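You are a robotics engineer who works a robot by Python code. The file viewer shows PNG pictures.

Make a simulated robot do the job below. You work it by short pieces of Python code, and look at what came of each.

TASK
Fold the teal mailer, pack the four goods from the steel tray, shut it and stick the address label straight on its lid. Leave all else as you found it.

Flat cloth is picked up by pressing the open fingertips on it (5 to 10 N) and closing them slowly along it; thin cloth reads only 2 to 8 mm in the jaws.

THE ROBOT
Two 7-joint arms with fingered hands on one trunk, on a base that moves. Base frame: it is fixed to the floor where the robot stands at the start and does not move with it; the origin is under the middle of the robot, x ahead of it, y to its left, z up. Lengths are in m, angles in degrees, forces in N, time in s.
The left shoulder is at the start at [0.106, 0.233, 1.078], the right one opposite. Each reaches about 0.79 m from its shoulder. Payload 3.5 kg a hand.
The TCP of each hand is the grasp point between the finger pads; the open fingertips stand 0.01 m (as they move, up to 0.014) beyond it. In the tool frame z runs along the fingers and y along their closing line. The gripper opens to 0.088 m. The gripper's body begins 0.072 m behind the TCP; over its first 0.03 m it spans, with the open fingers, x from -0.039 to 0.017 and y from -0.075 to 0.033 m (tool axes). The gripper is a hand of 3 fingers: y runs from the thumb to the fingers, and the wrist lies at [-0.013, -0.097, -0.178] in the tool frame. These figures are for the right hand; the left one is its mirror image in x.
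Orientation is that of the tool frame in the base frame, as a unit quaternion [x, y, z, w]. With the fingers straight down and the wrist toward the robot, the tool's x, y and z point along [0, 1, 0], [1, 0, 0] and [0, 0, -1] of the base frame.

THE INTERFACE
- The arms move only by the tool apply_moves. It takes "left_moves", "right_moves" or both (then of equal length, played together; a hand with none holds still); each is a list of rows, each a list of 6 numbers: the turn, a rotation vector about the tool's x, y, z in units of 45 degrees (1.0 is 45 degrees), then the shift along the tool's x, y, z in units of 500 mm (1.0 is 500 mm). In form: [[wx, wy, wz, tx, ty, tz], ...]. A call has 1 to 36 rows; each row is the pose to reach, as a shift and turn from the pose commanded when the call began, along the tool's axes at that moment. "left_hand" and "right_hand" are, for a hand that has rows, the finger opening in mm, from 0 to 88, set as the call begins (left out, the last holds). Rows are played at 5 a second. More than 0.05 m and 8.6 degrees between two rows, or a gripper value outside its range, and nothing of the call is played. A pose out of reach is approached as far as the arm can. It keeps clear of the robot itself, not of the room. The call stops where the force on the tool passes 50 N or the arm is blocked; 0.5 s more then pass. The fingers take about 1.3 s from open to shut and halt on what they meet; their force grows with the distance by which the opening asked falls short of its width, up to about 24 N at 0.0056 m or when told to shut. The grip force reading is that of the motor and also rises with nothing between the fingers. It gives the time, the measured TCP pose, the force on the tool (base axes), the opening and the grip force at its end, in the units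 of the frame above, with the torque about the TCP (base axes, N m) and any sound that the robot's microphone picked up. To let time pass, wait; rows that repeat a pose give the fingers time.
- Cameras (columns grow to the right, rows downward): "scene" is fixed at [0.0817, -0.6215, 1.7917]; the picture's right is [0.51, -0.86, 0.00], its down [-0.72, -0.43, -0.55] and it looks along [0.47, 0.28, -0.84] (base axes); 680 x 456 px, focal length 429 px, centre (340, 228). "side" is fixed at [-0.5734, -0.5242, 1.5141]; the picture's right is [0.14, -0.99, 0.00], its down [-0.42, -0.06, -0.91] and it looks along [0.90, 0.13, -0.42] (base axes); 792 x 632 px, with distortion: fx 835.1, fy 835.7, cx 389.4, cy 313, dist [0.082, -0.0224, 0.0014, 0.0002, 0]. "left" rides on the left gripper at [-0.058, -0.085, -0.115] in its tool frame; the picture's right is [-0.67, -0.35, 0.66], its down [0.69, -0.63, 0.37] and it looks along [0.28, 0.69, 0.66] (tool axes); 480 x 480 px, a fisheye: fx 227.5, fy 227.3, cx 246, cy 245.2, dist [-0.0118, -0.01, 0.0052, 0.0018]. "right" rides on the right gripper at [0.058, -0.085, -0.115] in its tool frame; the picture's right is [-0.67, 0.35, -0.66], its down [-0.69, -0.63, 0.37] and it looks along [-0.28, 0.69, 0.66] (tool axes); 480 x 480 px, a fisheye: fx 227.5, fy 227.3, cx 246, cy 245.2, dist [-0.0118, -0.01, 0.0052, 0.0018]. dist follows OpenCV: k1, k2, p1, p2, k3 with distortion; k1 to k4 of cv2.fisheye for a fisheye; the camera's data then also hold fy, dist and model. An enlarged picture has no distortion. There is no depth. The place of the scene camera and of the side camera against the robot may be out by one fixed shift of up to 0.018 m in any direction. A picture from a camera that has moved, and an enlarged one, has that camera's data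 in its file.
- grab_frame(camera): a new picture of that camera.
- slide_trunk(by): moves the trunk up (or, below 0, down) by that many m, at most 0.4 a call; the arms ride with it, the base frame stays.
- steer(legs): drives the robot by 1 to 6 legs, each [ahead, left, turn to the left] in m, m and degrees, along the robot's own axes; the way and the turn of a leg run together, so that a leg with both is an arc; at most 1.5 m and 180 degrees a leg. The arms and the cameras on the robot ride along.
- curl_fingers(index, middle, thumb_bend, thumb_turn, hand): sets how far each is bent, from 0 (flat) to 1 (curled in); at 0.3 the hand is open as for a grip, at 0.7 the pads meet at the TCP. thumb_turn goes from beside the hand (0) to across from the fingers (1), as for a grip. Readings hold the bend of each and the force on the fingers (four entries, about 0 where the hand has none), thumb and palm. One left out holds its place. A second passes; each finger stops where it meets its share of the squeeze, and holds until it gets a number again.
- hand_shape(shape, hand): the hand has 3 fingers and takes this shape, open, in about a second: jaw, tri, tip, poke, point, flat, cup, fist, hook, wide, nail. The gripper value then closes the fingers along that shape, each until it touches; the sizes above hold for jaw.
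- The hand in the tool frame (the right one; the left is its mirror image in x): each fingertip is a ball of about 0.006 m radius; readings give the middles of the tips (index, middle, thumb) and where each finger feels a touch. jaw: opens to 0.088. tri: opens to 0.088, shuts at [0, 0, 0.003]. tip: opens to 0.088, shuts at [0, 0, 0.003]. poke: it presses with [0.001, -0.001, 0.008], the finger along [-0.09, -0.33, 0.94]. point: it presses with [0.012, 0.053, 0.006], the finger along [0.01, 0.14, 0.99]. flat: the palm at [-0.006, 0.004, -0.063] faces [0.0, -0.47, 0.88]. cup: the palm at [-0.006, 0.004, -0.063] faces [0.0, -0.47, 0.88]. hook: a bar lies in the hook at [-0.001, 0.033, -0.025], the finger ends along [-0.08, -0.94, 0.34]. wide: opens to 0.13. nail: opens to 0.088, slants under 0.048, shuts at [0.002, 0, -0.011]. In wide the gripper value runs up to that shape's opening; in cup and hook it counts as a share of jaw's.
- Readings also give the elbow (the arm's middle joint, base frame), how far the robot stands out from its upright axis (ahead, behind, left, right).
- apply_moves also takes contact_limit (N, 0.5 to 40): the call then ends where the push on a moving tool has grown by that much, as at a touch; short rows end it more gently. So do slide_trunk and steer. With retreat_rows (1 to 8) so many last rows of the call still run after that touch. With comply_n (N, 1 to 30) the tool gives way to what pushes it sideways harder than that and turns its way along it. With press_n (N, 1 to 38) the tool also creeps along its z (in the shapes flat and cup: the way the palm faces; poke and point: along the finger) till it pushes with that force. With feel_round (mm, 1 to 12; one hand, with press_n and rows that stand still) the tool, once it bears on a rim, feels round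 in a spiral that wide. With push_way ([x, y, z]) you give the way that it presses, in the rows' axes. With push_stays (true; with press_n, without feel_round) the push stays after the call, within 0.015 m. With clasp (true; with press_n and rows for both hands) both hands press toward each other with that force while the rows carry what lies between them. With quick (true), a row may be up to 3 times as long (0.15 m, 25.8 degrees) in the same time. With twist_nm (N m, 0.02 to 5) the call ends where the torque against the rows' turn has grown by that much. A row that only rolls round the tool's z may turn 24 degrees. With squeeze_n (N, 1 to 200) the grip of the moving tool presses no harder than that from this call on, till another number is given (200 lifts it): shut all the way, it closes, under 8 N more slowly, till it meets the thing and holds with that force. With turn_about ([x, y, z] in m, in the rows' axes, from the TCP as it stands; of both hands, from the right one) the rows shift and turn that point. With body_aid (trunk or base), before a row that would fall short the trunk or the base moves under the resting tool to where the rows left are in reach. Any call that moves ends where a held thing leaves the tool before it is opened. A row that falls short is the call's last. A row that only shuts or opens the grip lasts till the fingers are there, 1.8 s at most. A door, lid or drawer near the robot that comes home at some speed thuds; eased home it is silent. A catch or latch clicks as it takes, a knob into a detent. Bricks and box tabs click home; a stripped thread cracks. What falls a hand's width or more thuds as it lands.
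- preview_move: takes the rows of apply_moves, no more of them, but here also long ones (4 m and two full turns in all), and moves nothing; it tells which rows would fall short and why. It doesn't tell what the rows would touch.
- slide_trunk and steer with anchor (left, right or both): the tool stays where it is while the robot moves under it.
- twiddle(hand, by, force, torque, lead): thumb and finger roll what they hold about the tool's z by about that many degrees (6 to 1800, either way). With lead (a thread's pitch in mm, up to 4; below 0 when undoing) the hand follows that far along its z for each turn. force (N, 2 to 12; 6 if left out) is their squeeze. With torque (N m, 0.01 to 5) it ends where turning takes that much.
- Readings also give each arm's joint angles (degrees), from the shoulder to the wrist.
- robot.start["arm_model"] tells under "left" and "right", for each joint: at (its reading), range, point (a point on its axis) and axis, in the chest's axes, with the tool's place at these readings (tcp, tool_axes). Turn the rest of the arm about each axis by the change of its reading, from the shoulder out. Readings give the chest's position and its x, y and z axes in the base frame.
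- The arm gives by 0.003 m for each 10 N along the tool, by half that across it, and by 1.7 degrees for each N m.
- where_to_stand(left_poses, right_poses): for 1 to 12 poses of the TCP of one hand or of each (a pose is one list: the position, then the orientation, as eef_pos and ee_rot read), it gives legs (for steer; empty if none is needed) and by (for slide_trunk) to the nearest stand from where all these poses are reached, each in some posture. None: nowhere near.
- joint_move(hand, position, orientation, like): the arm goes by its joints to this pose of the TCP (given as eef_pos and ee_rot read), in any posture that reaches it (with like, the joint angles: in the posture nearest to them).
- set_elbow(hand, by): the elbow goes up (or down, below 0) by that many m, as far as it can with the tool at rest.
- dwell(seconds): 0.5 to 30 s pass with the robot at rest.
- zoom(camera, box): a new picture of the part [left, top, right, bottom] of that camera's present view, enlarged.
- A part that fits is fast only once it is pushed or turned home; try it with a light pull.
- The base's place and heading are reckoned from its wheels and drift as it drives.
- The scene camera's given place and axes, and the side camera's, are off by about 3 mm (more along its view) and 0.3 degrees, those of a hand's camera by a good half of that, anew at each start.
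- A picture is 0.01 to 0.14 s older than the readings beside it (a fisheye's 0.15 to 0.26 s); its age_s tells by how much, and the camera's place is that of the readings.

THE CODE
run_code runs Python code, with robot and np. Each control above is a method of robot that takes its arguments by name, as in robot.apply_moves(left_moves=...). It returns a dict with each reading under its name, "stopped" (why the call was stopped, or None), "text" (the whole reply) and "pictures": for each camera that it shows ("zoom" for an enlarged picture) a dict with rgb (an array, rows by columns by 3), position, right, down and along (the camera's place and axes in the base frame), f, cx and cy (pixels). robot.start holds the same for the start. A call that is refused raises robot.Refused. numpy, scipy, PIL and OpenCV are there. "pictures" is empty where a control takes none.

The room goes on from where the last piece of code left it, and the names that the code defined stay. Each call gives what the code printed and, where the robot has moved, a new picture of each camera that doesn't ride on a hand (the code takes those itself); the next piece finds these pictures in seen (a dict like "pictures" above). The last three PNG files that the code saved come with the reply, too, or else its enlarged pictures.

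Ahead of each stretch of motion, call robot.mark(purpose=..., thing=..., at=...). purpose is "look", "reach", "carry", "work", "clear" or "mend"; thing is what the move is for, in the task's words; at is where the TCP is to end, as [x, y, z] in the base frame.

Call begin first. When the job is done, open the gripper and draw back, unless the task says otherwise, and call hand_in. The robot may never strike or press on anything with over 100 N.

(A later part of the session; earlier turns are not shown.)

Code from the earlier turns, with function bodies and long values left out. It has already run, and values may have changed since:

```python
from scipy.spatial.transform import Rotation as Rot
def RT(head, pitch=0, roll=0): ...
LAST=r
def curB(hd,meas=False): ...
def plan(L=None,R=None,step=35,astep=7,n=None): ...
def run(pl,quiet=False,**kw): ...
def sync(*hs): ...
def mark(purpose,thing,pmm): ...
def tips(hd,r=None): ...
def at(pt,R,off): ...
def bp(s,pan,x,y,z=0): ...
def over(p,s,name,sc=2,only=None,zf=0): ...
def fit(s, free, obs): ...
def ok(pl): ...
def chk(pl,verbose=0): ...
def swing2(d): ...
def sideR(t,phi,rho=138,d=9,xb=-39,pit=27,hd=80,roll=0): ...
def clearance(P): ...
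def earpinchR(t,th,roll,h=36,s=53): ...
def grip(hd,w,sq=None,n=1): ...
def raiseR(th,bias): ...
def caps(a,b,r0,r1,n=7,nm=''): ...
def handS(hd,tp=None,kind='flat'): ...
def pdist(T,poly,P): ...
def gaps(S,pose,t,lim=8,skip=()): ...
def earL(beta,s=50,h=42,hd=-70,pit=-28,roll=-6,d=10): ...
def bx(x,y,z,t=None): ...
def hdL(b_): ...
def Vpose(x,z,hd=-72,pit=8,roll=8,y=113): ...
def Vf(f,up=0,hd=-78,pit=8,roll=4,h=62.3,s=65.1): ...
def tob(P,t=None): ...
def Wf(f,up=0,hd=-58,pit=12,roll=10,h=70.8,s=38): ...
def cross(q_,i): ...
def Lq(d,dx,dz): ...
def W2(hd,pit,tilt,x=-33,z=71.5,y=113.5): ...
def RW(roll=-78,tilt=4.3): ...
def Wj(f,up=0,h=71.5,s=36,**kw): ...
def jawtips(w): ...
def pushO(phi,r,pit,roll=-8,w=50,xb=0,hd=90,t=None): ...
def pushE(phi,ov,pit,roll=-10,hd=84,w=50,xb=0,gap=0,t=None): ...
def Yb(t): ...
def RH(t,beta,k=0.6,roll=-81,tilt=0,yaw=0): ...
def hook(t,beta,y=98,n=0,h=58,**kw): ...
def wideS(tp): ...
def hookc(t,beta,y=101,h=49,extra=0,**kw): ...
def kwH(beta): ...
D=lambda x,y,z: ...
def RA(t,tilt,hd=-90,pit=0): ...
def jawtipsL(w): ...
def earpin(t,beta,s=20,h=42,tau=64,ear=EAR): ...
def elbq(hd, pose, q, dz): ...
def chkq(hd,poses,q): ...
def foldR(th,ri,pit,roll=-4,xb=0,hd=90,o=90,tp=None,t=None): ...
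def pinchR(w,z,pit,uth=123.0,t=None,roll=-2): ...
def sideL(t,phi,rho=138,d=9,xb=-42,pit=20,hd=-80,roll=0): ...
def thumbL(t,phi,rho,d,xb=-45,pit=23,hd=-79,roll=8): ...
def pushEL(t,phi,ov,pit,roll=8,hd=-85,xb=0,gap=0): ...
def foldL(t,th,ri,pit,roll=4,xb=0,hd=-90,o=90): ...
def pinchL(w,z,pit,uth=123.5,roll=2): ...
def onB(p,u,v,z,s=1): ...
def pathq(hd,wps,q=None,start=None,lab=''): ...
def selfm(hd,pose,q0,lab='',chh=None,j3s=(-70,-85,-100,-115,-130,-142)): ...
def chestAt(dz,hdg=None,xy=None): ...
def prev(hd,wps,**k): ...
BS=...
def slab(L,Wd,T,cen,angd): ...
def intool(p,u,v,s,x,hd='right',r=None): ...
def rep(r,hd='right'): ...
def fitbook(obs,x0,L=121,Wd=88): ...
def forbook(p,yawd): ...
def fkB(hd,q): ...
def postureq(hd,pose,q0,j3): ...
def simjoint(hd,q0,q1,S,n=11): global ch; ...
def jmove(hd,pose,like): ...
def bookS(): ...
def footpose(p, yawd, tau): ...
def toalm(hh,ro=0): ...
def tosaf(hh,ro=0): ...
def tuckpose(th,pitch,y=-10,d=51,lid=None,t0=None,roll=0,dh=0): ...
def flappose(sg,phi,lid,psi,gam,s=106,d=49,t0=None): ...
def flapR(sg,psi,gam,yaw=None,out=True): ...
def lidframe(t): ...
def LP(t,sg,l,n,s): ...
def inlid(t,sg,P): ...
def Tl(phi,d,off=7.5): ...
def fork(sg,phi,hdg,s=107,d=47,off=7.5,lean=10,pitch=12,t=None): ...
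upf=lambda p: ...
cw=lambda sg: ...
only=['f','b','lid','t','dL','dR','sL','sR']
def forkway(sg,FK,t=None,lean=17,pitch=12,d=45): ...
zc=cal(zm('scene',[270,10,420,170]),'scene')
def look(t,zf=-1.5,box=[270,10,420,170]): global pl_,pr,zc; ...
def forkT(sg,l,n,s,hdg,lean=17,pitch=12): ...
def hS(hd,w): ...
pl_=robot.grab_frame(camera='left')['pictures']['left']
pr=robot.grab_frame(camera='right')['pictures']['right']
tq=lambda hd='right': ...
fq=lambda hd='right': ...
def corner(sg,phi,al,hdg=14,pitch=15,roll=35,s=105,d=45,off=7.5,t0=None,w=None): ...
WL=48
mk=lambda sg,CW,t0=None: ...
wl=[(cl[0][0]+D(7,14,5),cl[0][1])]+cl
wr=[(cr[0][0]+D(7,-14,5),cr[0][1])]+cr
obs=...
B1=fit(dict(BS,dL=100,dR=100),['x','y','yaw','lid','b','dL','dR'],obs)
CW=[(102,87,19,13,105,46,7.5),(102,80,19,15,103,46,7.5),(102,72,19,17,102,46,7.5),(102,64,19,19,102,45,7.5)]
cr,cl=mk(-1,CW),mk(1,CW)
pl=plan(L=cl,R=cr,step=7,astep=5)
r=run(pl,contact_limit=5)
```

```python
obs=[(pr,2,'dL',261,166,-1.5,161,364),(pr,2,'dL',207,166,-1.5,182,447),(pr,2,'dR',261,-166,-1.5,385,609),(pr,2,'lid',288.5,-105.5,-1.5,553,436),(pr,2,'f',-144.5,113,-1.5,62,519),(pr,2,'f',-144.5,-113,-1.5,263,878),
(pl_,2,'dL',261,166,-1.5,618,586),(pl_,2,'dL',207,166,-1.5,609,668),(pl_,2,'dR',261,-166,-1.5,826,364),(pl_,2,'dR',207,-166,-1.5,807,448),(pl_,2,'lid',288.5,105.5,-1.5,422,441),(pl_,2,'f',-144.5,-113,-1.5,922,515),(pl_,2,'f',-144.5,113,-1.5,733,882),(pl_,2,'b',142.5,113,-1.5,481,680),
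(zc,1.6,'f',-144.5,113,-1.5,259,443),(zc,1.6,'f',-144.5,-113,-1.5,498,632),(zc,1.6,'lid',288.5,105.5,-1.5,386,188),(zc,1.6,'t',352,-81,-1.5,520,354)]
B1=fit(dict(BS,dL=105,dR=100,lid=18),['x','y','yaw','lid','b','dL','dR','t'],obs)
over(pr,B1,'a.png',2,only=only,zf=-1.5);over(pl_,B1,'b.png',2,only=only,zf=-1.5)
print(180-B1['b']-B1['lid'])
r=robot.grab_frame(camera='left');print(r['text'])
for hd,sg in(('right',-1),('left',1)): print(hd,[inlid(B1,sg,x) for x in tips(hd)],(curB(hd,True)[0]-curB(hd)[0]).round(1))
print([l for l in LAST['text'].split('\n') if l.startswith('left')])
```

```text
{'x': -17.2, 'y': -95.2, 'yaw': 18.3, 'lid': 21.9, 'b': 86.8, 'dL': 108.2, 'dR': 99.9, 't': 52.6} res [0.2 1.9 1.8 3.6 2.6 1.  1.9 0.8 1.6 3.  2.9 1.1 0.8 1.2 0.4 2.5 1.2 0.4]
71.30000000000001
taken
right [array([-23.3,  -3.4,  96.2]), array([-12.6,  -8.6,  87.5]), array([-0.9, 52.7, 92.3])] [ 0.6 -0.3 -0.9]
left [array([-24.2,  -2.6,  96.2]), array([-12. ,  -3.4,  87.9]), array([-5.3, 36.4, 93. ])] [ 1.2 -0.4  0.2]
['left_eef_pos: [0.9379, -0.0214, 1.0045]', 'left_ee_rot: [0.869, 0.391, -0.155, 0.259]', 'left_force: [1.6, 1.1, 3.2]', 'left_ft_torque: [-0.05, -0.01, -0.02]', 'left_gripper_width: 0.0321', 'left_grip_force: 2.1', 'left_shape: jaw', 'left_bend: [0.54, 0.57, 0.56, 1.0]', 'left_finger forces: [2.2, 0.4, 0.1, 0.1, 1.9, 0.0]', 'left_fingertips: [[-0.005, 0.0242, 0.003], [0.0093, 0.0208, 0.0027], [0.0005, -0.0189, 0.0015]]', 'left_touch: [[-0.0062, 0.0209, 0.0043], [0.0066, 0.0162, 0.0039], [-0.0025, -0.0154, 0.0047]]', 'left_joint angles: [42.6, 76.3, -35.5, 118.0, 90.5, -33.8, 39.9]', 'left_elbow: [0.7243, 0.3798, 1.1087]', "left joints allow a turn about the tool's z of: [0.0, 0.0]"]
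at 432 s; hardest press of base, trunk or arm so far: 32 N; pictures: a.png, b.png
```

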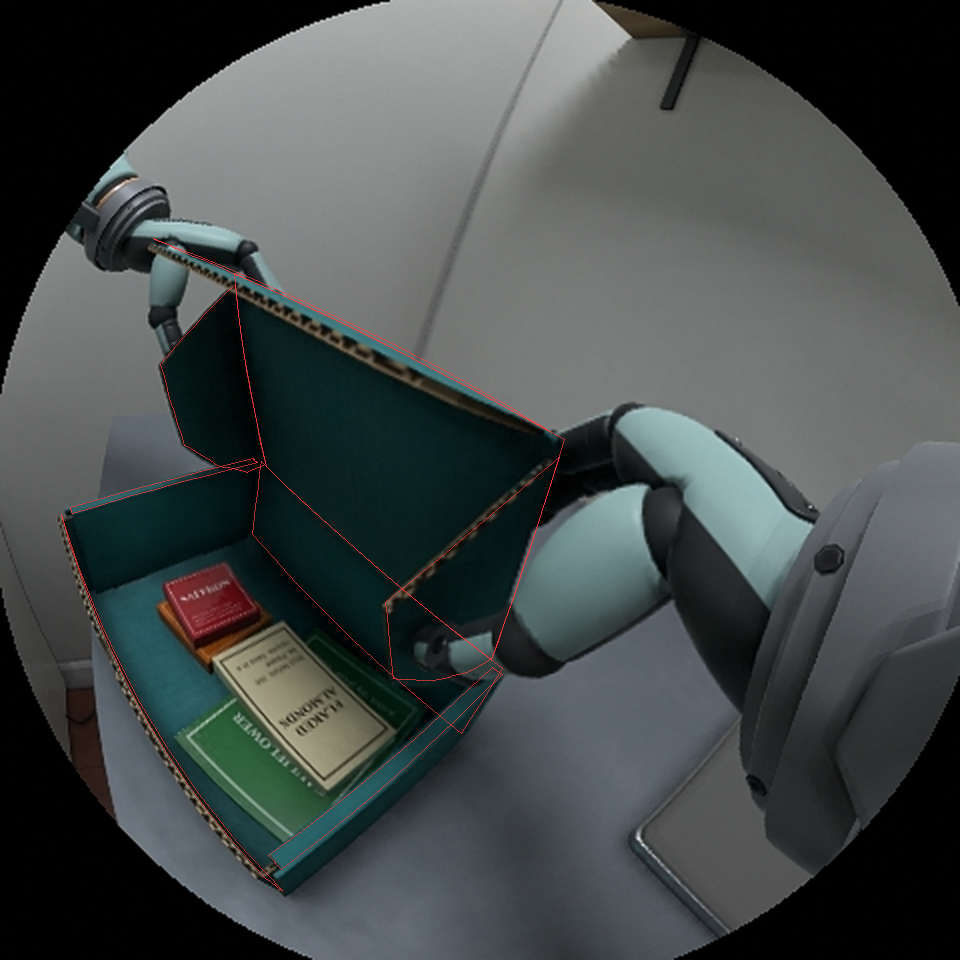

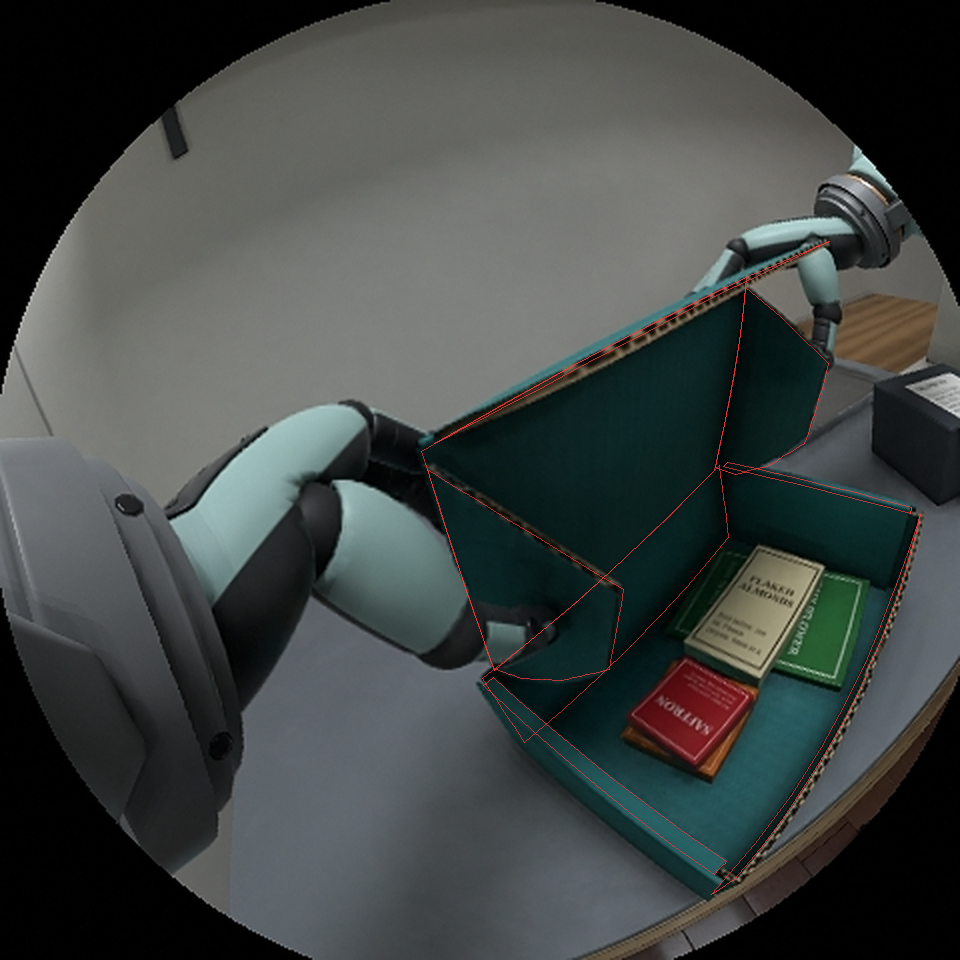

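```python
BS.update(B1);Y0=BS['yaw']
def lowerway(hd,sg,steps):
    p,R=curB(hd,True);pc,Rc=curB(hd);ix=np.array(LAST[hd+'_fingertips'][0])*1000;l,n,s0=inlid(BS,sg,p+R@ix);out=[]
    for al,s,dp,dl in steps:
        t=dict(BS,lid=180-al-BS['b']);R1=Rot.from_rotvec(-np.radians(dp)*D(0,1,0)).as_matrix()@Rc
        ps=at(LP(t,sg,l+dl,n,s),R1,ix);out.append((ps[0]+(pc-p)*.5,R1))
        th=ps[0]+R1@(np.array(LAST[hd+'_fingertips'][2])*1000)
        print(hd,al,tob(ps[0]).round(),'thumb',inlid(t,sg,th),'z %.0f'%th[2],{k:v for k,v in gaps(hS(hd,LAST[hd+'_gripper_width']*1000),ps,dict(t,dL=100,dR=100),10).items() if k[:2] not in('dL','dR','li')})
    return out
cr=lowerway('right',-1,[(64,86,0,0),(56,78,0,0),(47,76,1,0),(37,76,2,0)])
cl=lowerway('left',1,[(64,87,0,.5),(56,80,0,1),(47,79,1,1),(37,80,2,1)])
pl=plan(L=cl,R=cr,step=7,astep=5);chk(pl);print(ok(pl))
```

```text
right 64 [ 20. -97. 139.] thumb [-0.9 52.8 89.2] z 127 {}
right 56 [ 13. -97. 127.] thumb [-0.9 51.8 89. ] z 115 {}
right 47 [  5. -97. 118.] thumb [-0.9 49.7 94.6] z 105 {}
right 37 [ -4. -97. 108.] thumb [ -0.9  46.2 102.6] z 95 {}
left 64 [ 22.  95. 141.] thumb [-4.9 36.5 88.9] z 134 {}
left 56 [ 16.  96. 130.] thumb [-4.4 35.9 87.4] z 122 {}
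left 47 [  6.  96. 121.] thumb [-4.4 34.5 91.7] z 113 {}
left 37 [ -4.  96. 112.] thumb [-4.4 32.  98.3] z 103 {}
left n 8 err 0.0 margin 21 (4, 7) maxstep 2 end q [ 32.  76. -34. 123.  78. -27.  42.] elb [-455.  212.  235.] {}
right n 8 err 0.0 margin 17 (4, 7) maxstep 2 end q [  93.   59. -102.  127.   11.  -47.  144.] elb [   5. -602.  346.] {'card': 118}
True
at 432 s; hardest press of base, trunk or arm so far: 32 N; pictures: scene, side
```

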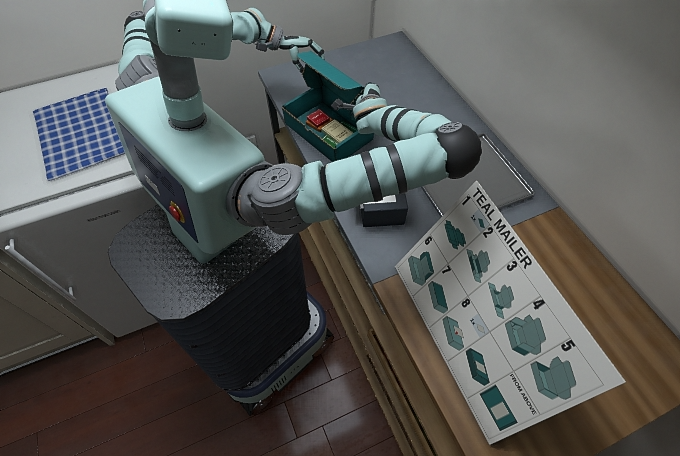

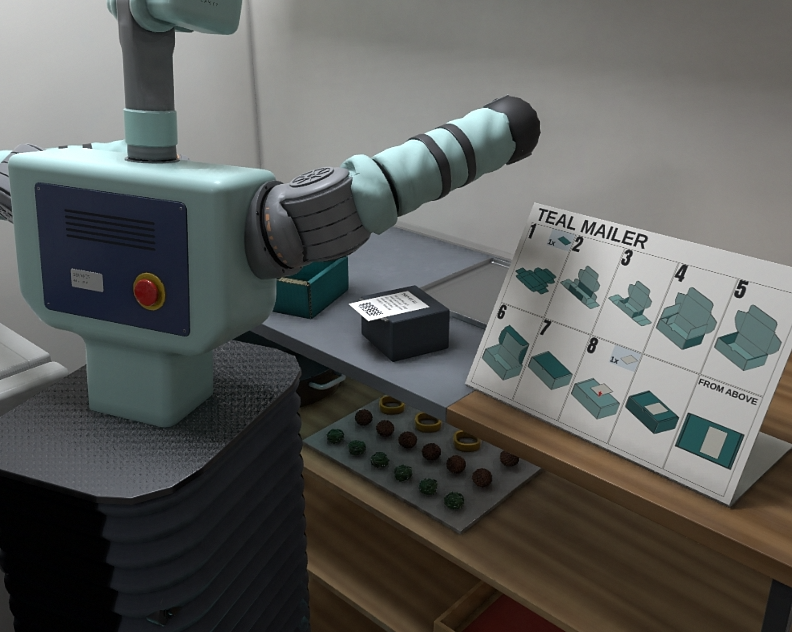

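```python
mark('work','lid of the mailer',cr[-1][0])
r=run(pl,contact_limit=6,right_hand=40);rep(r);rep(r,'left')
look(dict(BS,dL=100,dR=100,lid=180-37-BS['b']))
```

```text
t 434.6 stopped: None
  left B mm [-51.4  -6.6 111.7] F [0.2 2.1 1.3] w 50.6 g 0.1 elb [-454.  214.  242.] q [ 33.  78. -35. 124.  77. -26.  44.]
  right B mm [   9.4 -188.7  110. ] F [ 2.3 -1.6  4.5] w 35.7 g 0.5 elb [   7. -606.  347.] q [  94.   60. -102.  129.   12.  -48.  145.]
   left joints allow a turn about the tool's z of: [0.0, -90.0] | right joints allow a turn about the tool's z of: [50.0, -310.0] | hardest press of base, trunk or arm so far: 32 N | stops so far: 1
t 434.6 None tips [[5.0, 26.2, 2.4], [-9.6, 24.1, 3.7], [-1.4, -22.5, 2.3]] touch [[4.9, 22.6, 5.0], [-9.0, 20.6, 5.7], [2.9, -20.8, 5.0]] [1.2, 3.0, 0.0, 0.0, 1.5, 0.0] F [ 2.3 -1.6  4.5]
t 434.6 None tips [[-5.6, 30.7, 2.8], [8.7, 31.1, 2.9], [-0.2, -31.2, 2.9]] touch [[-4.9, 26.1, 4.6], [9.5, 25.3, 4.7], [-4.4, -29.4, 4.8]] [1.2, 0.7, 0.1, 0.1, 1.4, 0.1] F [0.2 2.1 1.3]
at 435 s; hardest press of base, trunk or arm so far: 32 N; pictures: scene, side, a.png, b.png, c.png
```

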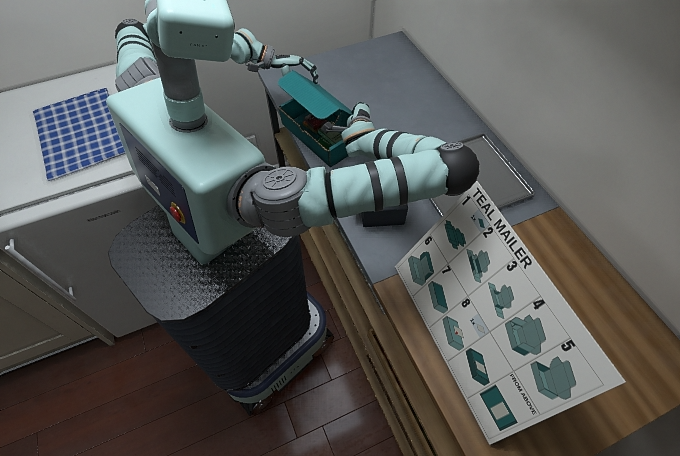

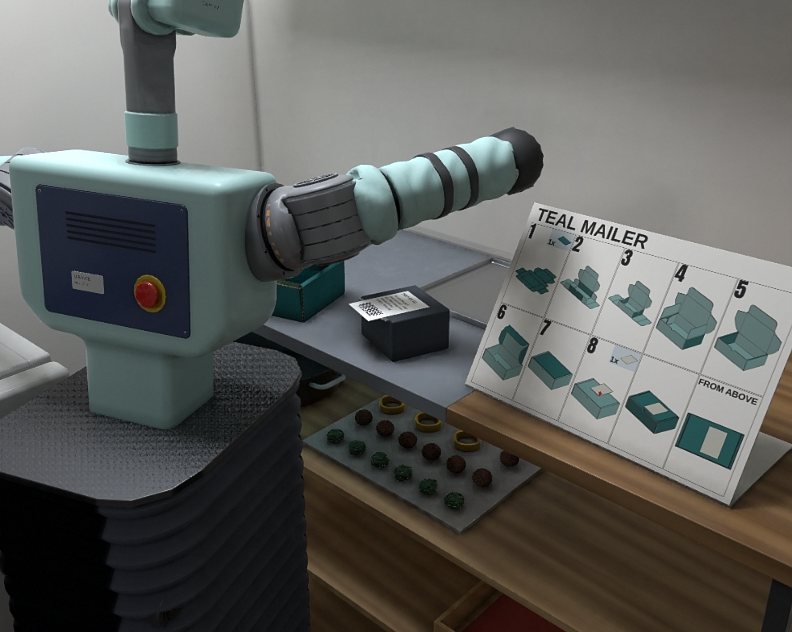

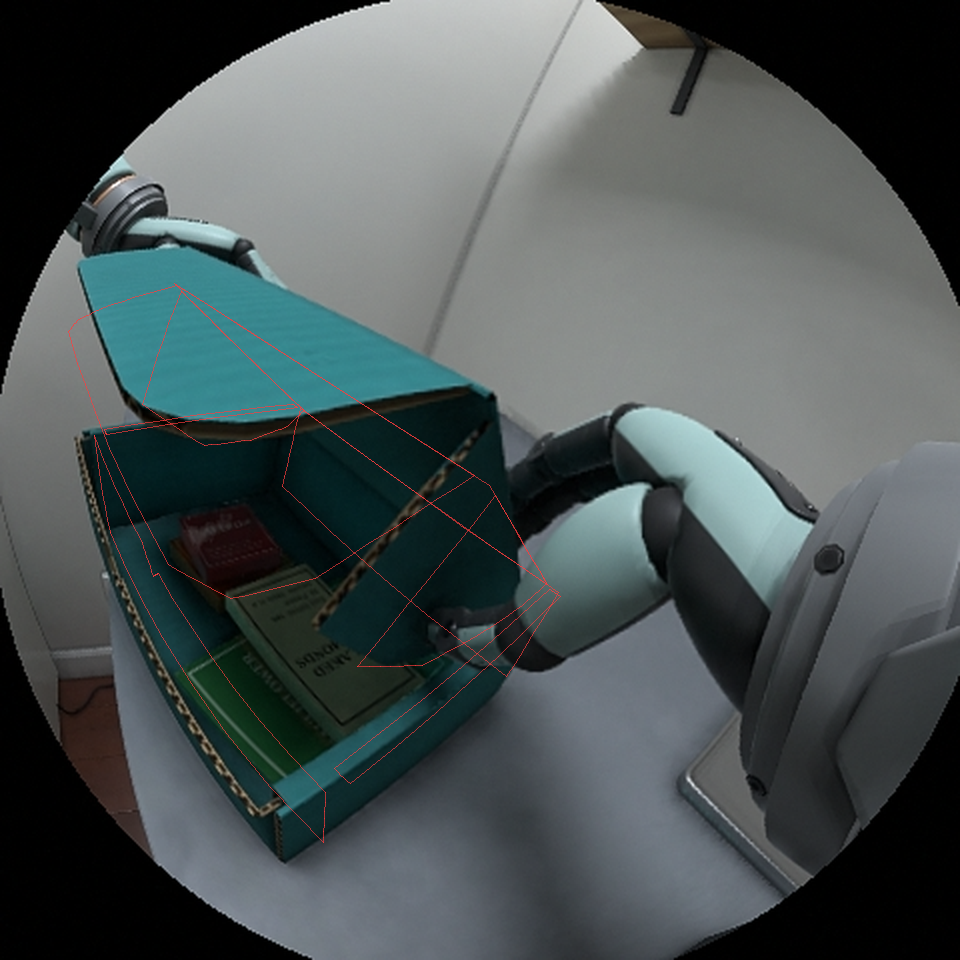

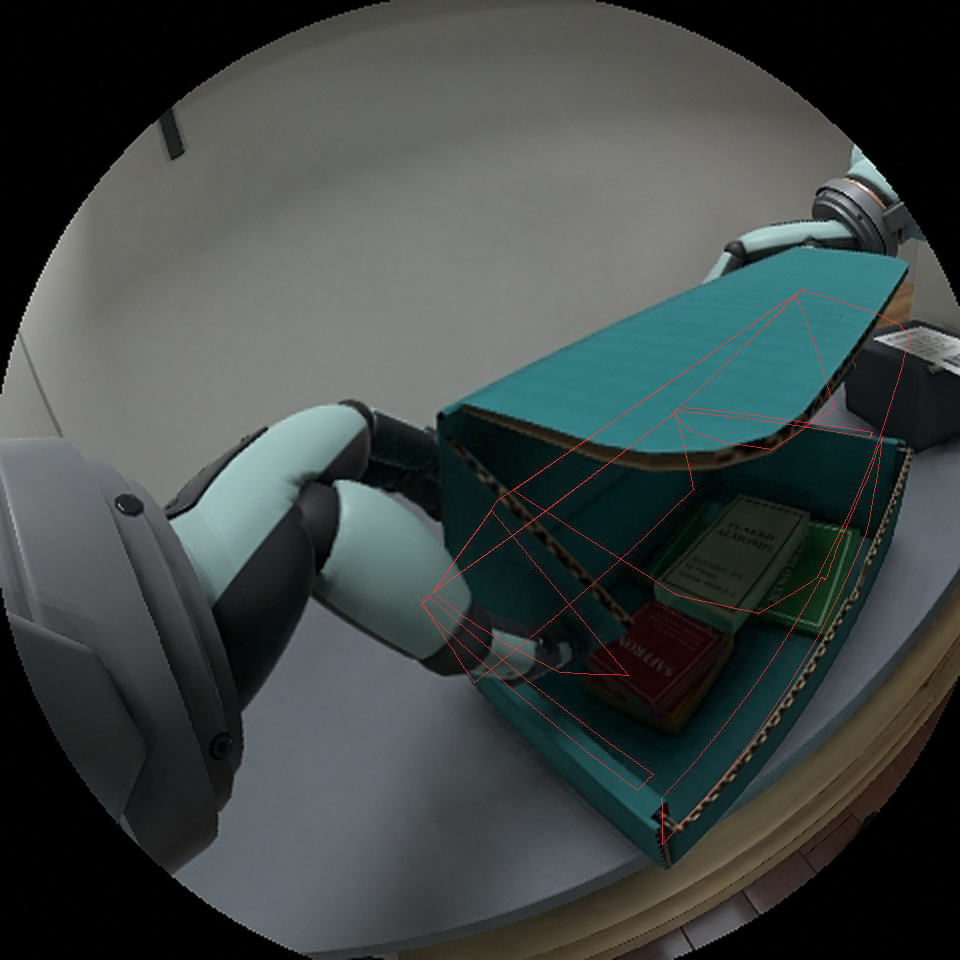

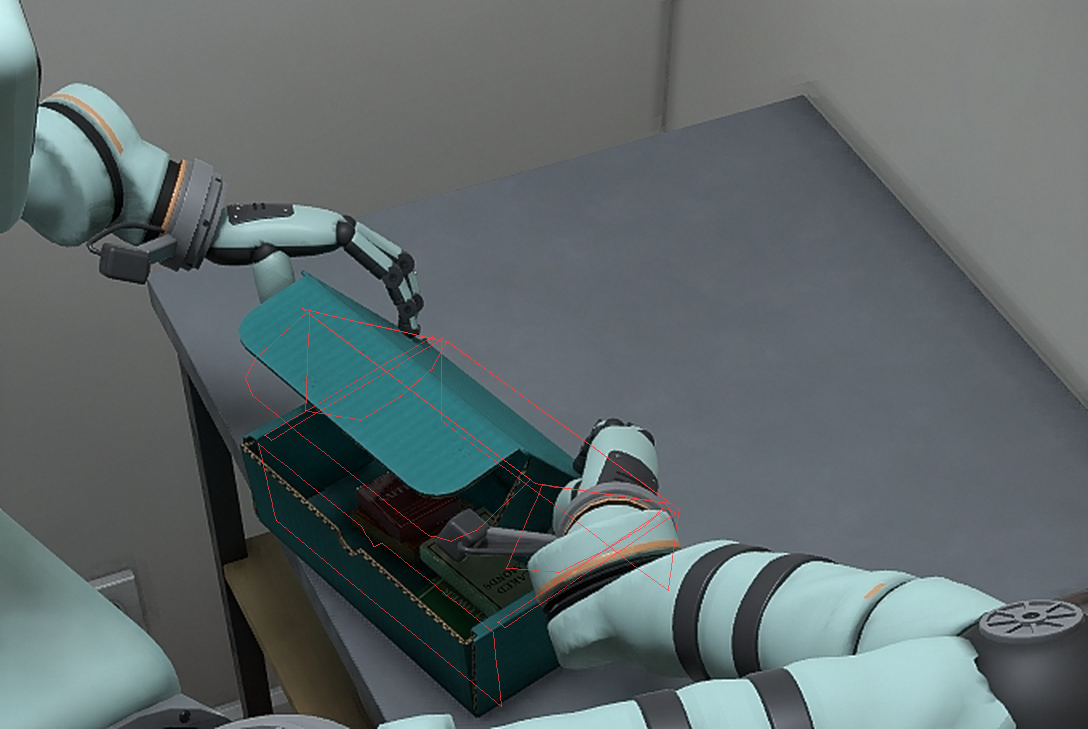

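```python
obs=[(pr,2,'dR',261,-166,-1.5,318,624),(pr,2,'lid',288.5,-105.5,-1.5,492,395),(pr,2,'lid',288.5,105.5,-1.5,187,248),(pr,2,'f',-144.5,113,-1.5,78,439),(pr,2,'f',-144.5,-113,-1.5,258,814),(pr,2,'base',-76,-117,-3,284,862),
(pl_,2,'dL',261,166,-1.5,631,624),(pl_,2,'lid',288.5,105.5,-1.5,441,417),(pl_,2,'lid',288.5,-105.5,-1.5,803,248),(pl_,2,'f',-144.5,-113,-1.5,909,449),(pl_,2,'f',-144.5,113,-1.5,680,830),(pl_,2,'base',-76,117,-3,668,867),
(zc,1.6,'f',-144.5,113,-1.5,243,447),(zc,1.6,'f',-144.5,-113,-1.5,467,642),(zc,1.6,'lid',288.5,105.5,-1.5,304,274),(zc,1.6,'t',352,-81,-1.5,413,487),(zc,1.6,'t',352,81,-1.5,243,346),(zc,1.6,'base',-76,-117,-3,475,717)]
B1=fit(dict(BS,dL=100,dR=100,lid=42),['x','y','yaw','lid','b','dL','dR','t'],obs)
over(pr,B1,'a.png',2,only=only,zf=-1.5);over(pl_,B1,'b.png',2,only=only,zf=-1.5)
print(180-B1['b']-B1['lid'])
for hd,sg in(('right',-1),('left',1)): print(hd,[inlid(B1,sg,x) for x in tips(hd)],tips(hd)[:,2].round(),(curB(hd,True)[0]-curB(hd)[0]).round(1))
for k,sg in(('dL',1),('dR',-1)): print(k,[tob(bp(B1,k,x,sg*y,-3),B1).round(1).tolist() for x,y in [(152,124),(175,146),(207,166),(261,166)]])
print(bx(-78,117,0,B1),bx(-78,-117,0,B1))
```

```text
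{'x': -31.0, 'y': -97.6, 'yaw': 16.0, 'lid': 41.1, 'b': 90.8, 'dL': 104.6, 'dR': 99.3, 't': 51.8} res [0.2 2.3 1.4 2.9 1.9 2.4 1.4 0.8 2.3 0.9 2.1 3.3 0.7 1.6 1.2 1.3 1.2 4.1]
48.1
right [array([-20.5,  -4.6,  62.8]), array([-9.6, -2.8, 53. ]), array([ 0.4, 38.4, 74. ])] [120. 111.  99.] [ 0.3 -0.4  1.2]
left [array([-27.1,  -3.8,  67.6]), array([-16.2,  -4.3,  58.4]), array([-5.2, 51.8, 84.6])] [123. 116.  98.] [-0.  -1.1  0.1]
dL [[53.1, 102.3, 64.9], [21.9, 96.7, 67.8], [-13.9, 91.7, 78.6], [-50.0, 91.7, 118.8]]
dR [[52.9, -104.0, 64.7], [21.4, -100.4, 67.3], [-14.7, -97.2, 78.0], [-50.7, -97.2, 118.2]]
[-138.228    -6.6321    0.    ] [ -73.7288 -231.5673    0.    ]
at 435 s; hardest press of base, trunk or arm so far: 32 N; pictures: a.png, b.png
```

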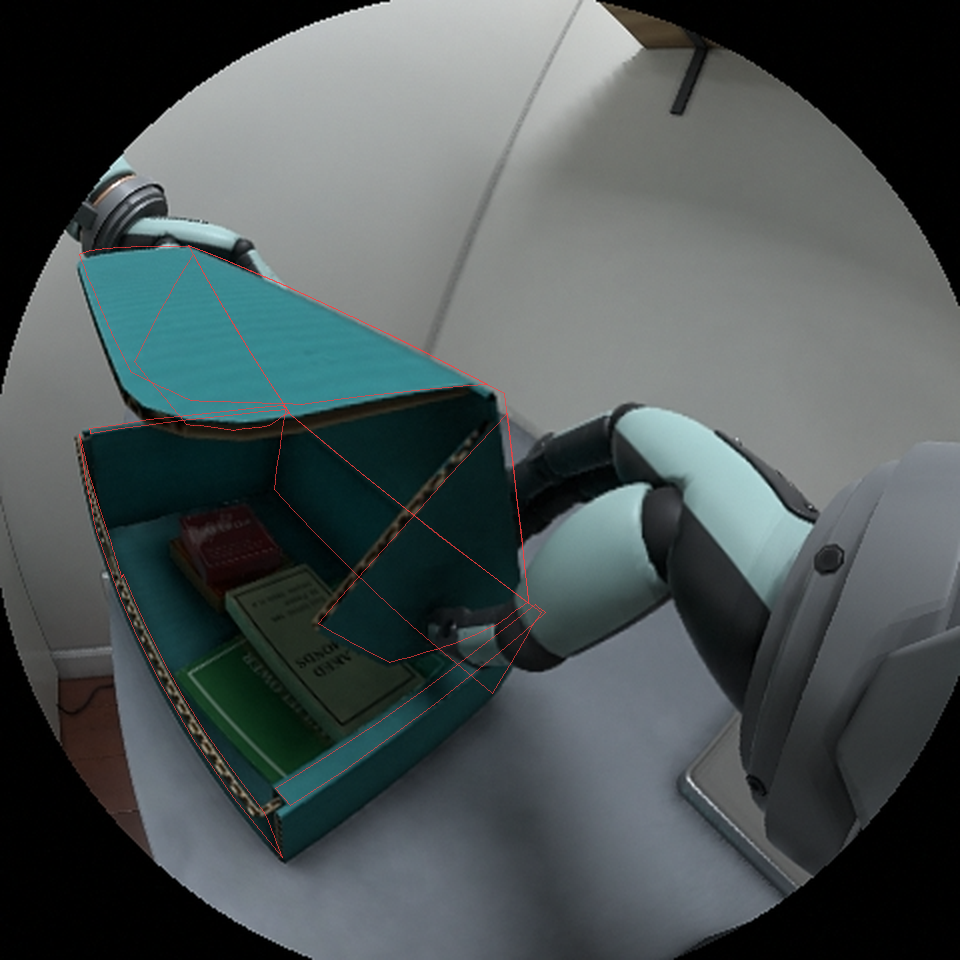

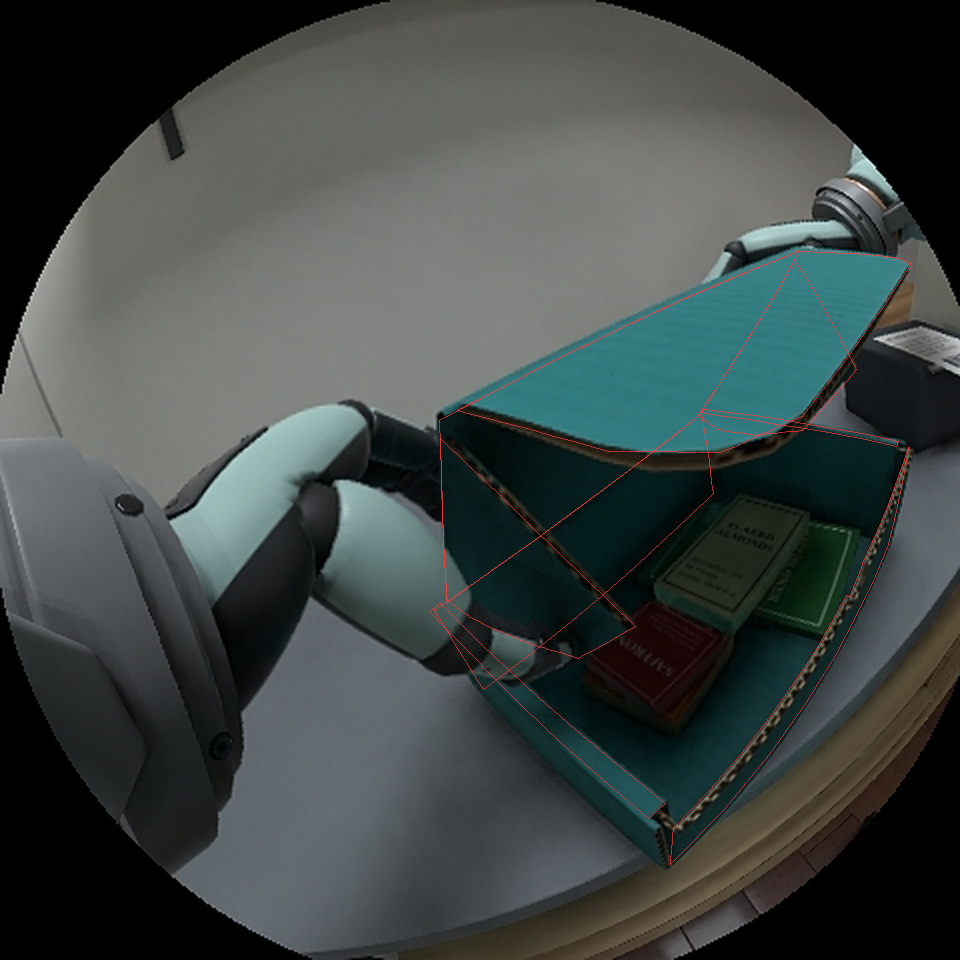

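```python
BS.update(B1);Y0=BS['yaw']
(pL,RL_),(pR,RR_)=curB('left'),curB('right')
pl=plan(L=[(pL+D(-2,1,-12),RL_)],R=[(pR+D(-2,0,-12),RR_)],step=4);chk(pl);assert ok(pl)
mark('work','lid of the mailer',pl['right'][-1][0])
r=run(pl,contact_limit=7);rep(r);rep(r,'left')
look(dict(BS,dL=100,dR=100,lid=180-35-BS['b']))
```

```text
left n 4 err 0.0 margin 20 (4, 0) maxstep 1 end q [ 31.  77. -35. 123.  75. -25.  42.] elb [-456.  213.  234.] {}
right n 4 err 0.0 margin 16 (4, 0) maxstep 1 end q [  92.   59. -102.  128.   10.  -49.  146.] elb [   9. -601.  336.] {'disp': 125, 'card': 111}
  ! left off by 3.1 mm 0.2 deg
t 435.9 stopped: None
  left B mm [-52.   -7.6  99. ] F [0.  1.2 1.6] w 48.4 g 0.0 elb [-456.  210.  235.] q [ 31.  77. -35. 124.  75. -25.  43.]
  right B mm [   7.6 -188.9   98.6] F [ 1.5 -2.1  5.3] w 36.5 g 0.2 elb [  10. -601.  338.] q [  93.   59. -102.  128.    9.  -49.  146.]
   left joints allow a turn about the tool's z of: [0.0, -90.0] | right joints allow a turn about the tool's z of: [50.0, -310.0] | hardest press of base, trunk or arm so far: 32 N | stops so far: 1
t 435.9 None tips [[5.3, 25.0, 2.8], [-8.6, 26.2, 3.4], [-0.5, -24.5, 2.1]] touch [[5.1, 21.6, 6.5], [-11.0, 25.1, 8.7], [2.3, -22.1, 5.1]] [0.7, 5.9, 0.0, 0.1, 1.8, 0.0] F [ 1.5 -2.1  5.3]
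t 435.9 None tips [[-5.1, 29.2, 2.8], [8.6, 30.2, 3.0], [-0.5, -30.9, 3.6]] touch [[-3.8, 25.0, 6.1], [11.2, 26.8, 6.0], [-3.7, -27.5, 5.1]] [1.2, 2.1, 0.0, 0.0, 1.7, 0.0] F [0.  1.2 1.6]
at 436 s; hardest press of base, trunk or arm so far: 32 N; pictures: scene, side, a.png, b.png, c.png
```

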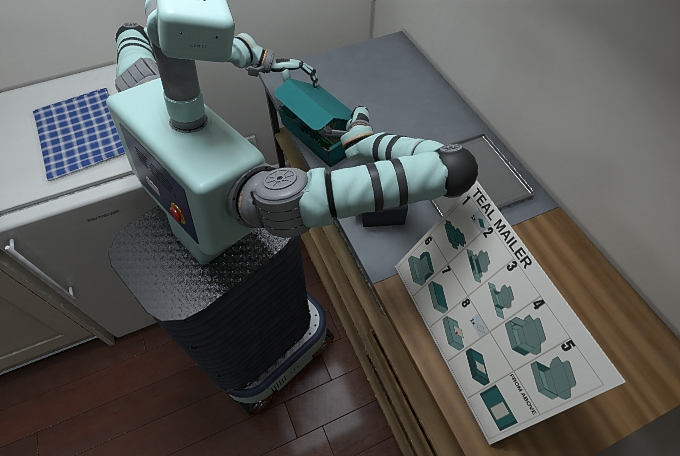

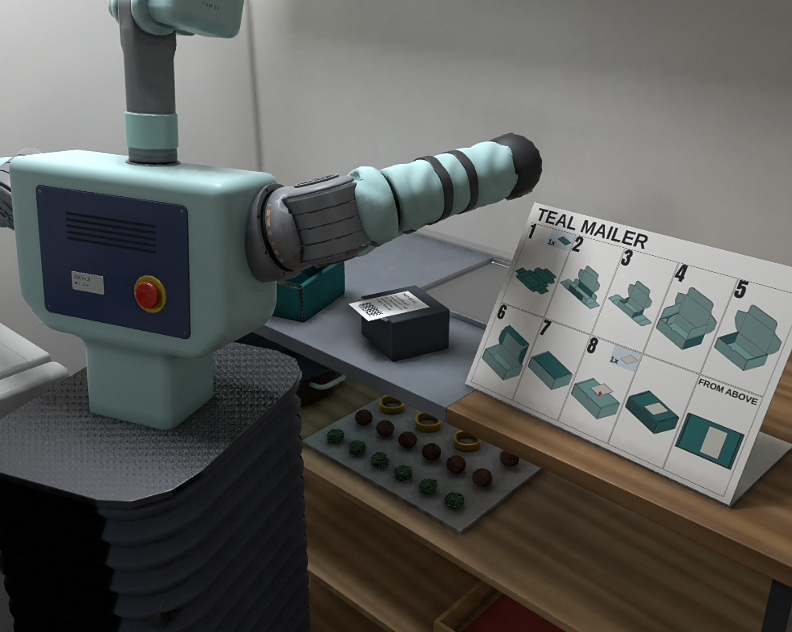

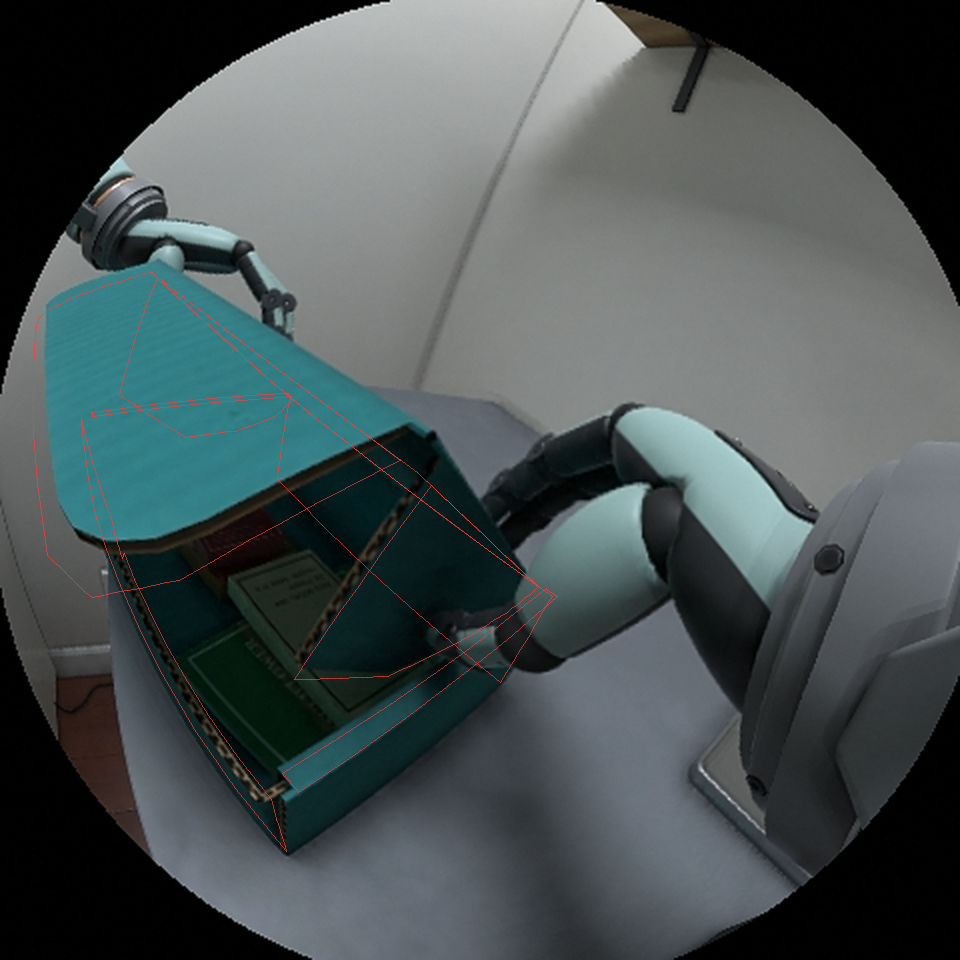

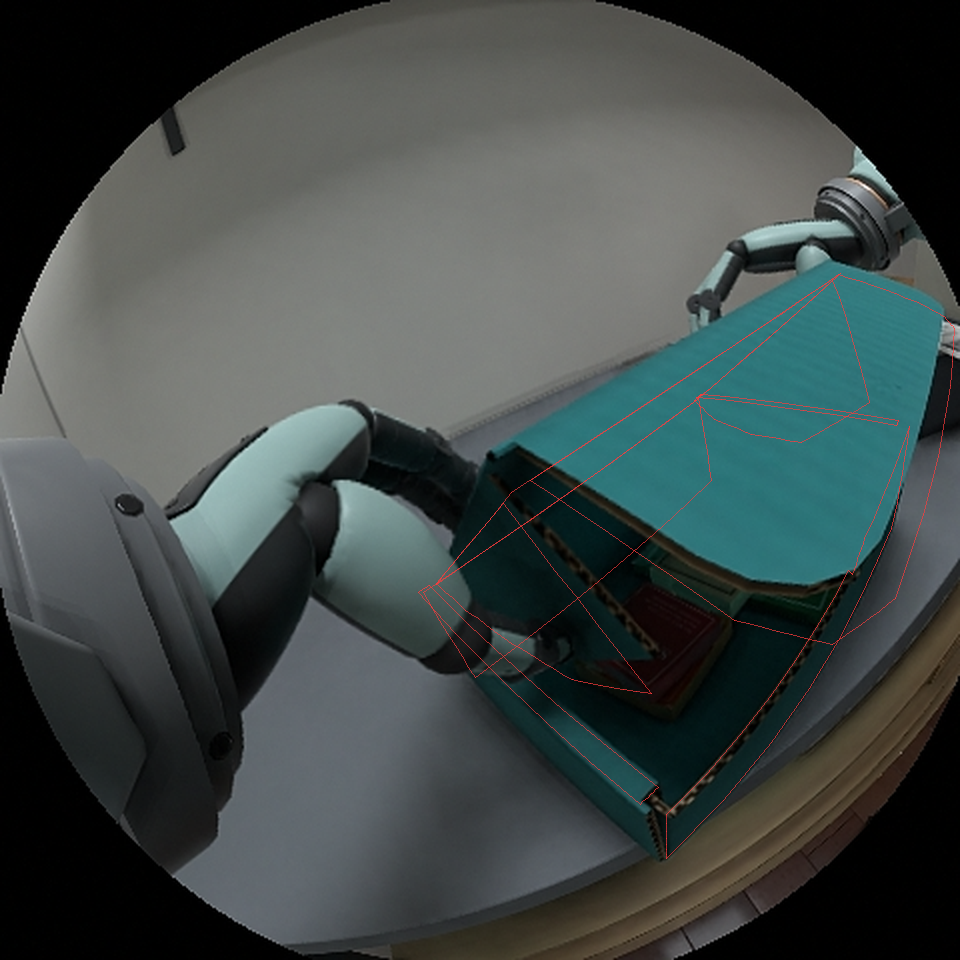

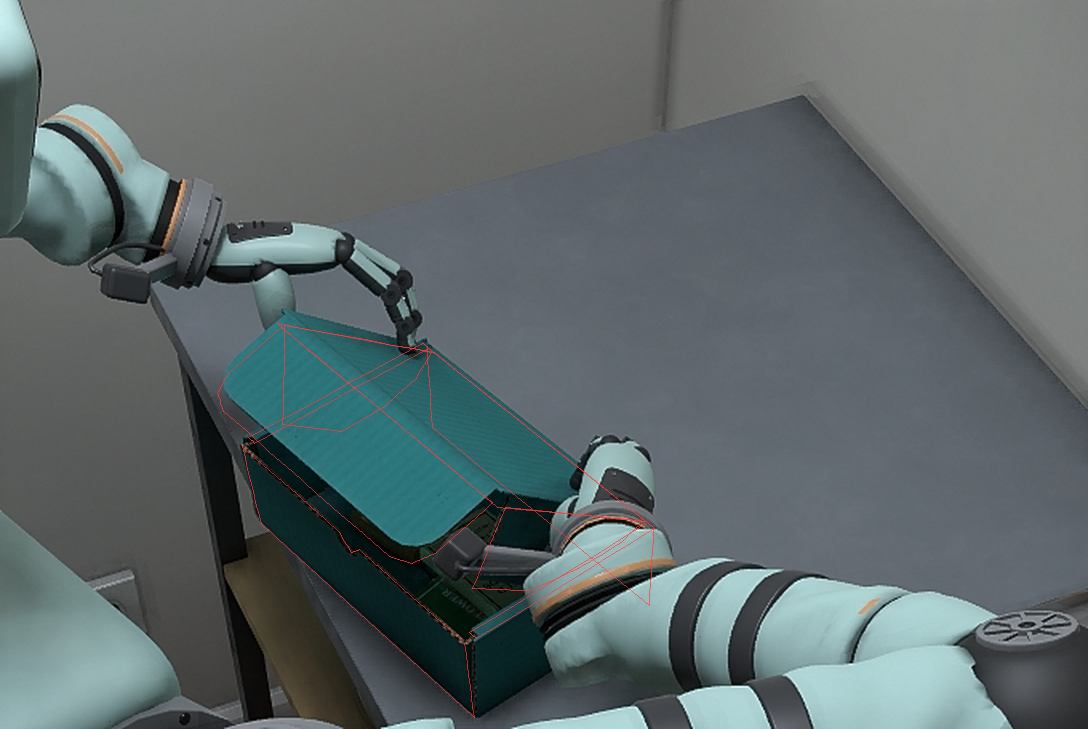

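```python
obs=[(pr,2,'dR',261,-166,-1.5,299,666),(pr,2,'lid',288.5,-105.5,-1.5,431,436),(pr,2,'lid',288.5,105.5,-1.5,160,261),(pr,2,'f',-144.5,-113,-1.5,258,799),(pr,2,'base',-76,-117,-3,287,854),(pr,2,'t',352,-81,-1.5,79,533),
(pl_,2,'dL',261,166,-1.5,661,655),(pl_,2,'lid',288.5,105.5,-1.5,490,458),(pl_,2,'lid',288.5,-105.5,-1.5,835,262),(pl_,2,'f',-144.5,113,-1.5,674,815),(pl_,2,'base',-76,117,-3,664,860),(pl_,2,'t',352,81,-1.5,858,572),
(zc,1.6,'f',-144.5,113,-1.5,243,447),(zc,1.6,'f',-144.5,-113,-1.5,467,642),(zc,1.6,'lid',288.5,105.5,-1.5,287,313),(zc,1.6,'t',352,-81,-1.5,392,541),(zc,1.6,'t',352,81,-1.5,227,388),(zc,1.6,'base',-76,-117,-3,475,717)]
B1=fit(dict(BS,dL=100,dR=100,lid=50),['x','y','yaw','lid','b','dL','dR','t','f'],obs)
print(180-B1['b']-B1['lid'])
BS.update(B1);Y0=BS['yaw']
WT=56
def tcorner(al,th,d=42,y=-8,roll=12,w=None,gap=0,t0=None):
    w=w or WT;t=dict(t0 or BS,t=th,dL=90,dR=90);t['lid']=180-al-t['b'];jt=jawtips(w)
    T=bp(t,'t',288.5+d,y,-3-6-gap);best=None
    for pi in np.arange(-30,60,.25):
        ps=at(T,RT(t['yaw'],pi,roll),jt[2]);n=max(inlid(t,1,ps[0]+ps[1]@jt[i])[1] for i in(0,1))
        if n<=-7.5-gap: return ps,pi,inlid(t,1,ps[0]+ps[1]@jt[1])[2],t
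AL=180-BS['b']-BS['lid']
for al,th,gap in [(AL,BS['t'],6),(AL,BS['t'],0),(37,65,0),(36,80,0),(34,95,0),(31,112,0),(26,110,0),(21,106,0)]:
    ps,pi,s,t=tcorner(al,th,gap=gap);print(round(al),th,tob(ps[0]).round(),'pitch',pi,'s',s,'T',tob(ps[0]+ps[1]@jawtips(WT)[2]).round(),'tip',tob(bp(t,'t',352,0,-3)).round(),gaps(hS('right',WT),ps,t,8))
```

```text
{'x': -29.3, 'y': -96.9, 'yaw': 15.6, 'lid': 50.4, 'b': 91.7, 'dL': 107.3, 'dR': 98.8, 't': 54.1, 'f': 83.7} res [0.4 2.  0.8 1.7 2.5 4.1 1.6 1.6 2.4 2.5 3.9 2.5 1.1 3.1 2.3 1.8 5.7 3.3]
37.9
38 54.1 [-53.  -9. 164.] pitch 0.0 s 125.9 T [-87.  -8. 161.] tip [-105.   -0.  143.] {'lid:middleT': 6, 't:thumbT': 6}
38 54.1 [-52.  -9. 157.] pitch -2.5 s 119.4 T [-86.  -8. 155.] tip [-105.   -0.  143.] {'lid:indexT': 2, 'lid:index': 8, 'lid:middleT': 0, 'lid:middle': 5, 't:thumbT': 0, 't:thumb': 6}
37 65 [-52.  -9. 150.] pitch 3.75 s 116.9 T [-85.  -8. 145.] tip [-101.    0.  129.] {'lid:indexT': 2, 'lid:index': 7, 'lid:middleT': 0, 'lid:middle': 5, 't:thumbT': 0, 't:thumb': 6}
36 80 [-49.  -9. 141.] pitch 10.5 s 111.6 T [-82.  -8. 132.] tip [-93.   0. 113.] {'lid:indexT': 2, 'lid:index': 7, 'lid:middleT': 0, 'lid:middle': 5, 't:thumbT': 0, 't:thumb': 6}
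34 95 [-44.  -9. 130.] pitch 15.5 s 103.3 T [-76.  -8. 119.] tip [-81.   0.  97.] {'lid:indexT': 2, 'lid:index': 7, 'lid:middleT': 0, 'lid:middle': 5, 't:thumbT': 0, 't:thumb': 5}
31 112 [-36.  -9. 118.] pitch 17.5 s 89.8 T [-67.  -8. 105.] tip [-65.  -0.  83.] {'lid:indexT': 1, 'lid:index': 7, 'lid:middleT': 0, 'lid:middle': 5, 't:thumbT': 0, 't:thumb': 3}
26 110 [-41.  -9. 109.] pitch 23.0 s 91.7 T [-71.  -8.  93.] tip [-67.  -0.  71.] {'lid:indexT': 2, 'lid:index': 7, 'lid:middleT': 0, 'lid:middle': 5, 't:thumbT': 0, 't:thumb': 4}
21 106 [-47.  -9. 100.] pitch 28.5 s 95.1 T [-75.  -8.  81.] tip [-71.   0.  59.] {'f:thumbT': 5, 'lid:indexT': 2, 'lid:index': 7, 'lid:middleT': 0, 'lid:middle': 5, 't:thumbT': 0, 't:thumb': 4}
at 436 s; hardest press of base, trunk or arm so far: 32 N; pictures: none, as the robot has not moved
```

```python
pR,RR_=curB('right');pa,pi,s,t=tcorner(AL+3,BS['t'],gap=7)
wR=[(pR+D(2,-12,10),RR_),(pR+D(0,-30,45),RT(Y0+18,16,28)),(bx(-22,-120,185),RT(Y0+10,8,22)),(bx(-45,-60,190),RT(Y0+3,3,15)),(pa[0]+[0,0,10],pa[1]),pa]
pl=plan(R=wR,step=18,astep=6);chk(pl,3)
S=hS('right',WT);t=dict(BS,dL=90,dR=90,lid=BS['lid']-3)
for i,ps in enumerate(pl['right']):
    g=gaps(S,ps,t,9)
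    if g: print(i,tob(ps[0]).round(),g)
print(ok(pl))
q=pathq('right',wR);q=pathq('right',[tcorner(al,th)[0] for al,th in[(37,65),(36,80),(34,95),(31,112),(21,106)]],q,pa)
bs=(bx(82.5,12,60),RT(Y0-87,0,0));pL,RL_=curB('left')
q=pathq('left',[(pL+D(5,14,22),RL_),(bx(70,80,135),RT(Y0-60,8,-12)),(bx(92,20,105),bs[1]),bs])
```

```text
0 [  12. -200.  108.] [  94.   62. -103.  129.   10.  -46.  145.] [   4. -613.  350.]
   3 [   8. -218.  152.] [ 110.   65. -108.  134.   32.  -49.  143.] [ -12. -612.  415.]
   6 [ -23. -212.  186.] [ 126.   58. -110.  137.   61.  -60.  147.] [ -31. -567.  480.]
   9 [ -53. -171.  190.] [ 135.   43. -108.  129.   80.  -66.  152.] [ -54. -486.  514.]
   12 [ -71. -125.  183.] [ 136.   32. -106.  117.   95.  -67.  147.] [ -70. -427.  513.]
right n 14 err 0.0 margin 7 (4, 5) maxstep 10 end q [ 135.   29. -106.  115.   95.  -67.  148.] elb [ -70. -416.  506.] {'card': 119}
0 [  12. -111.  108.] {'lid:indexT': 8, 'lid:middleT': 8, 'dR:thumbT': 8}
13 [-48.  -9. 172.] {'lid:middleT': 7, 't:thumbT': 7}
True
 n 8 err 0 mar 7 [ 135.   30. -105.  116.   95.  -68.  148.] elb [ -68. -416.  505.] wr [-146. -190.  347.] d 361 {}
 n 5 err 0 mar 3 [  79.   17.  -83.  121.   63. -146.  169.] elb [ -20. -417.  211.] wr [-220. -210.  204.] d 338 {}
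 n 13 err 0 mar 22 [ 68.  41. -49.  78. 122. -85. -25.] elb [-243.  125.  214.] wr [ 28.  33. 238.] d 492 {}
at 436 s; hardest press of base, trunk or arm so far: 32 N; pictures: scene, side
```

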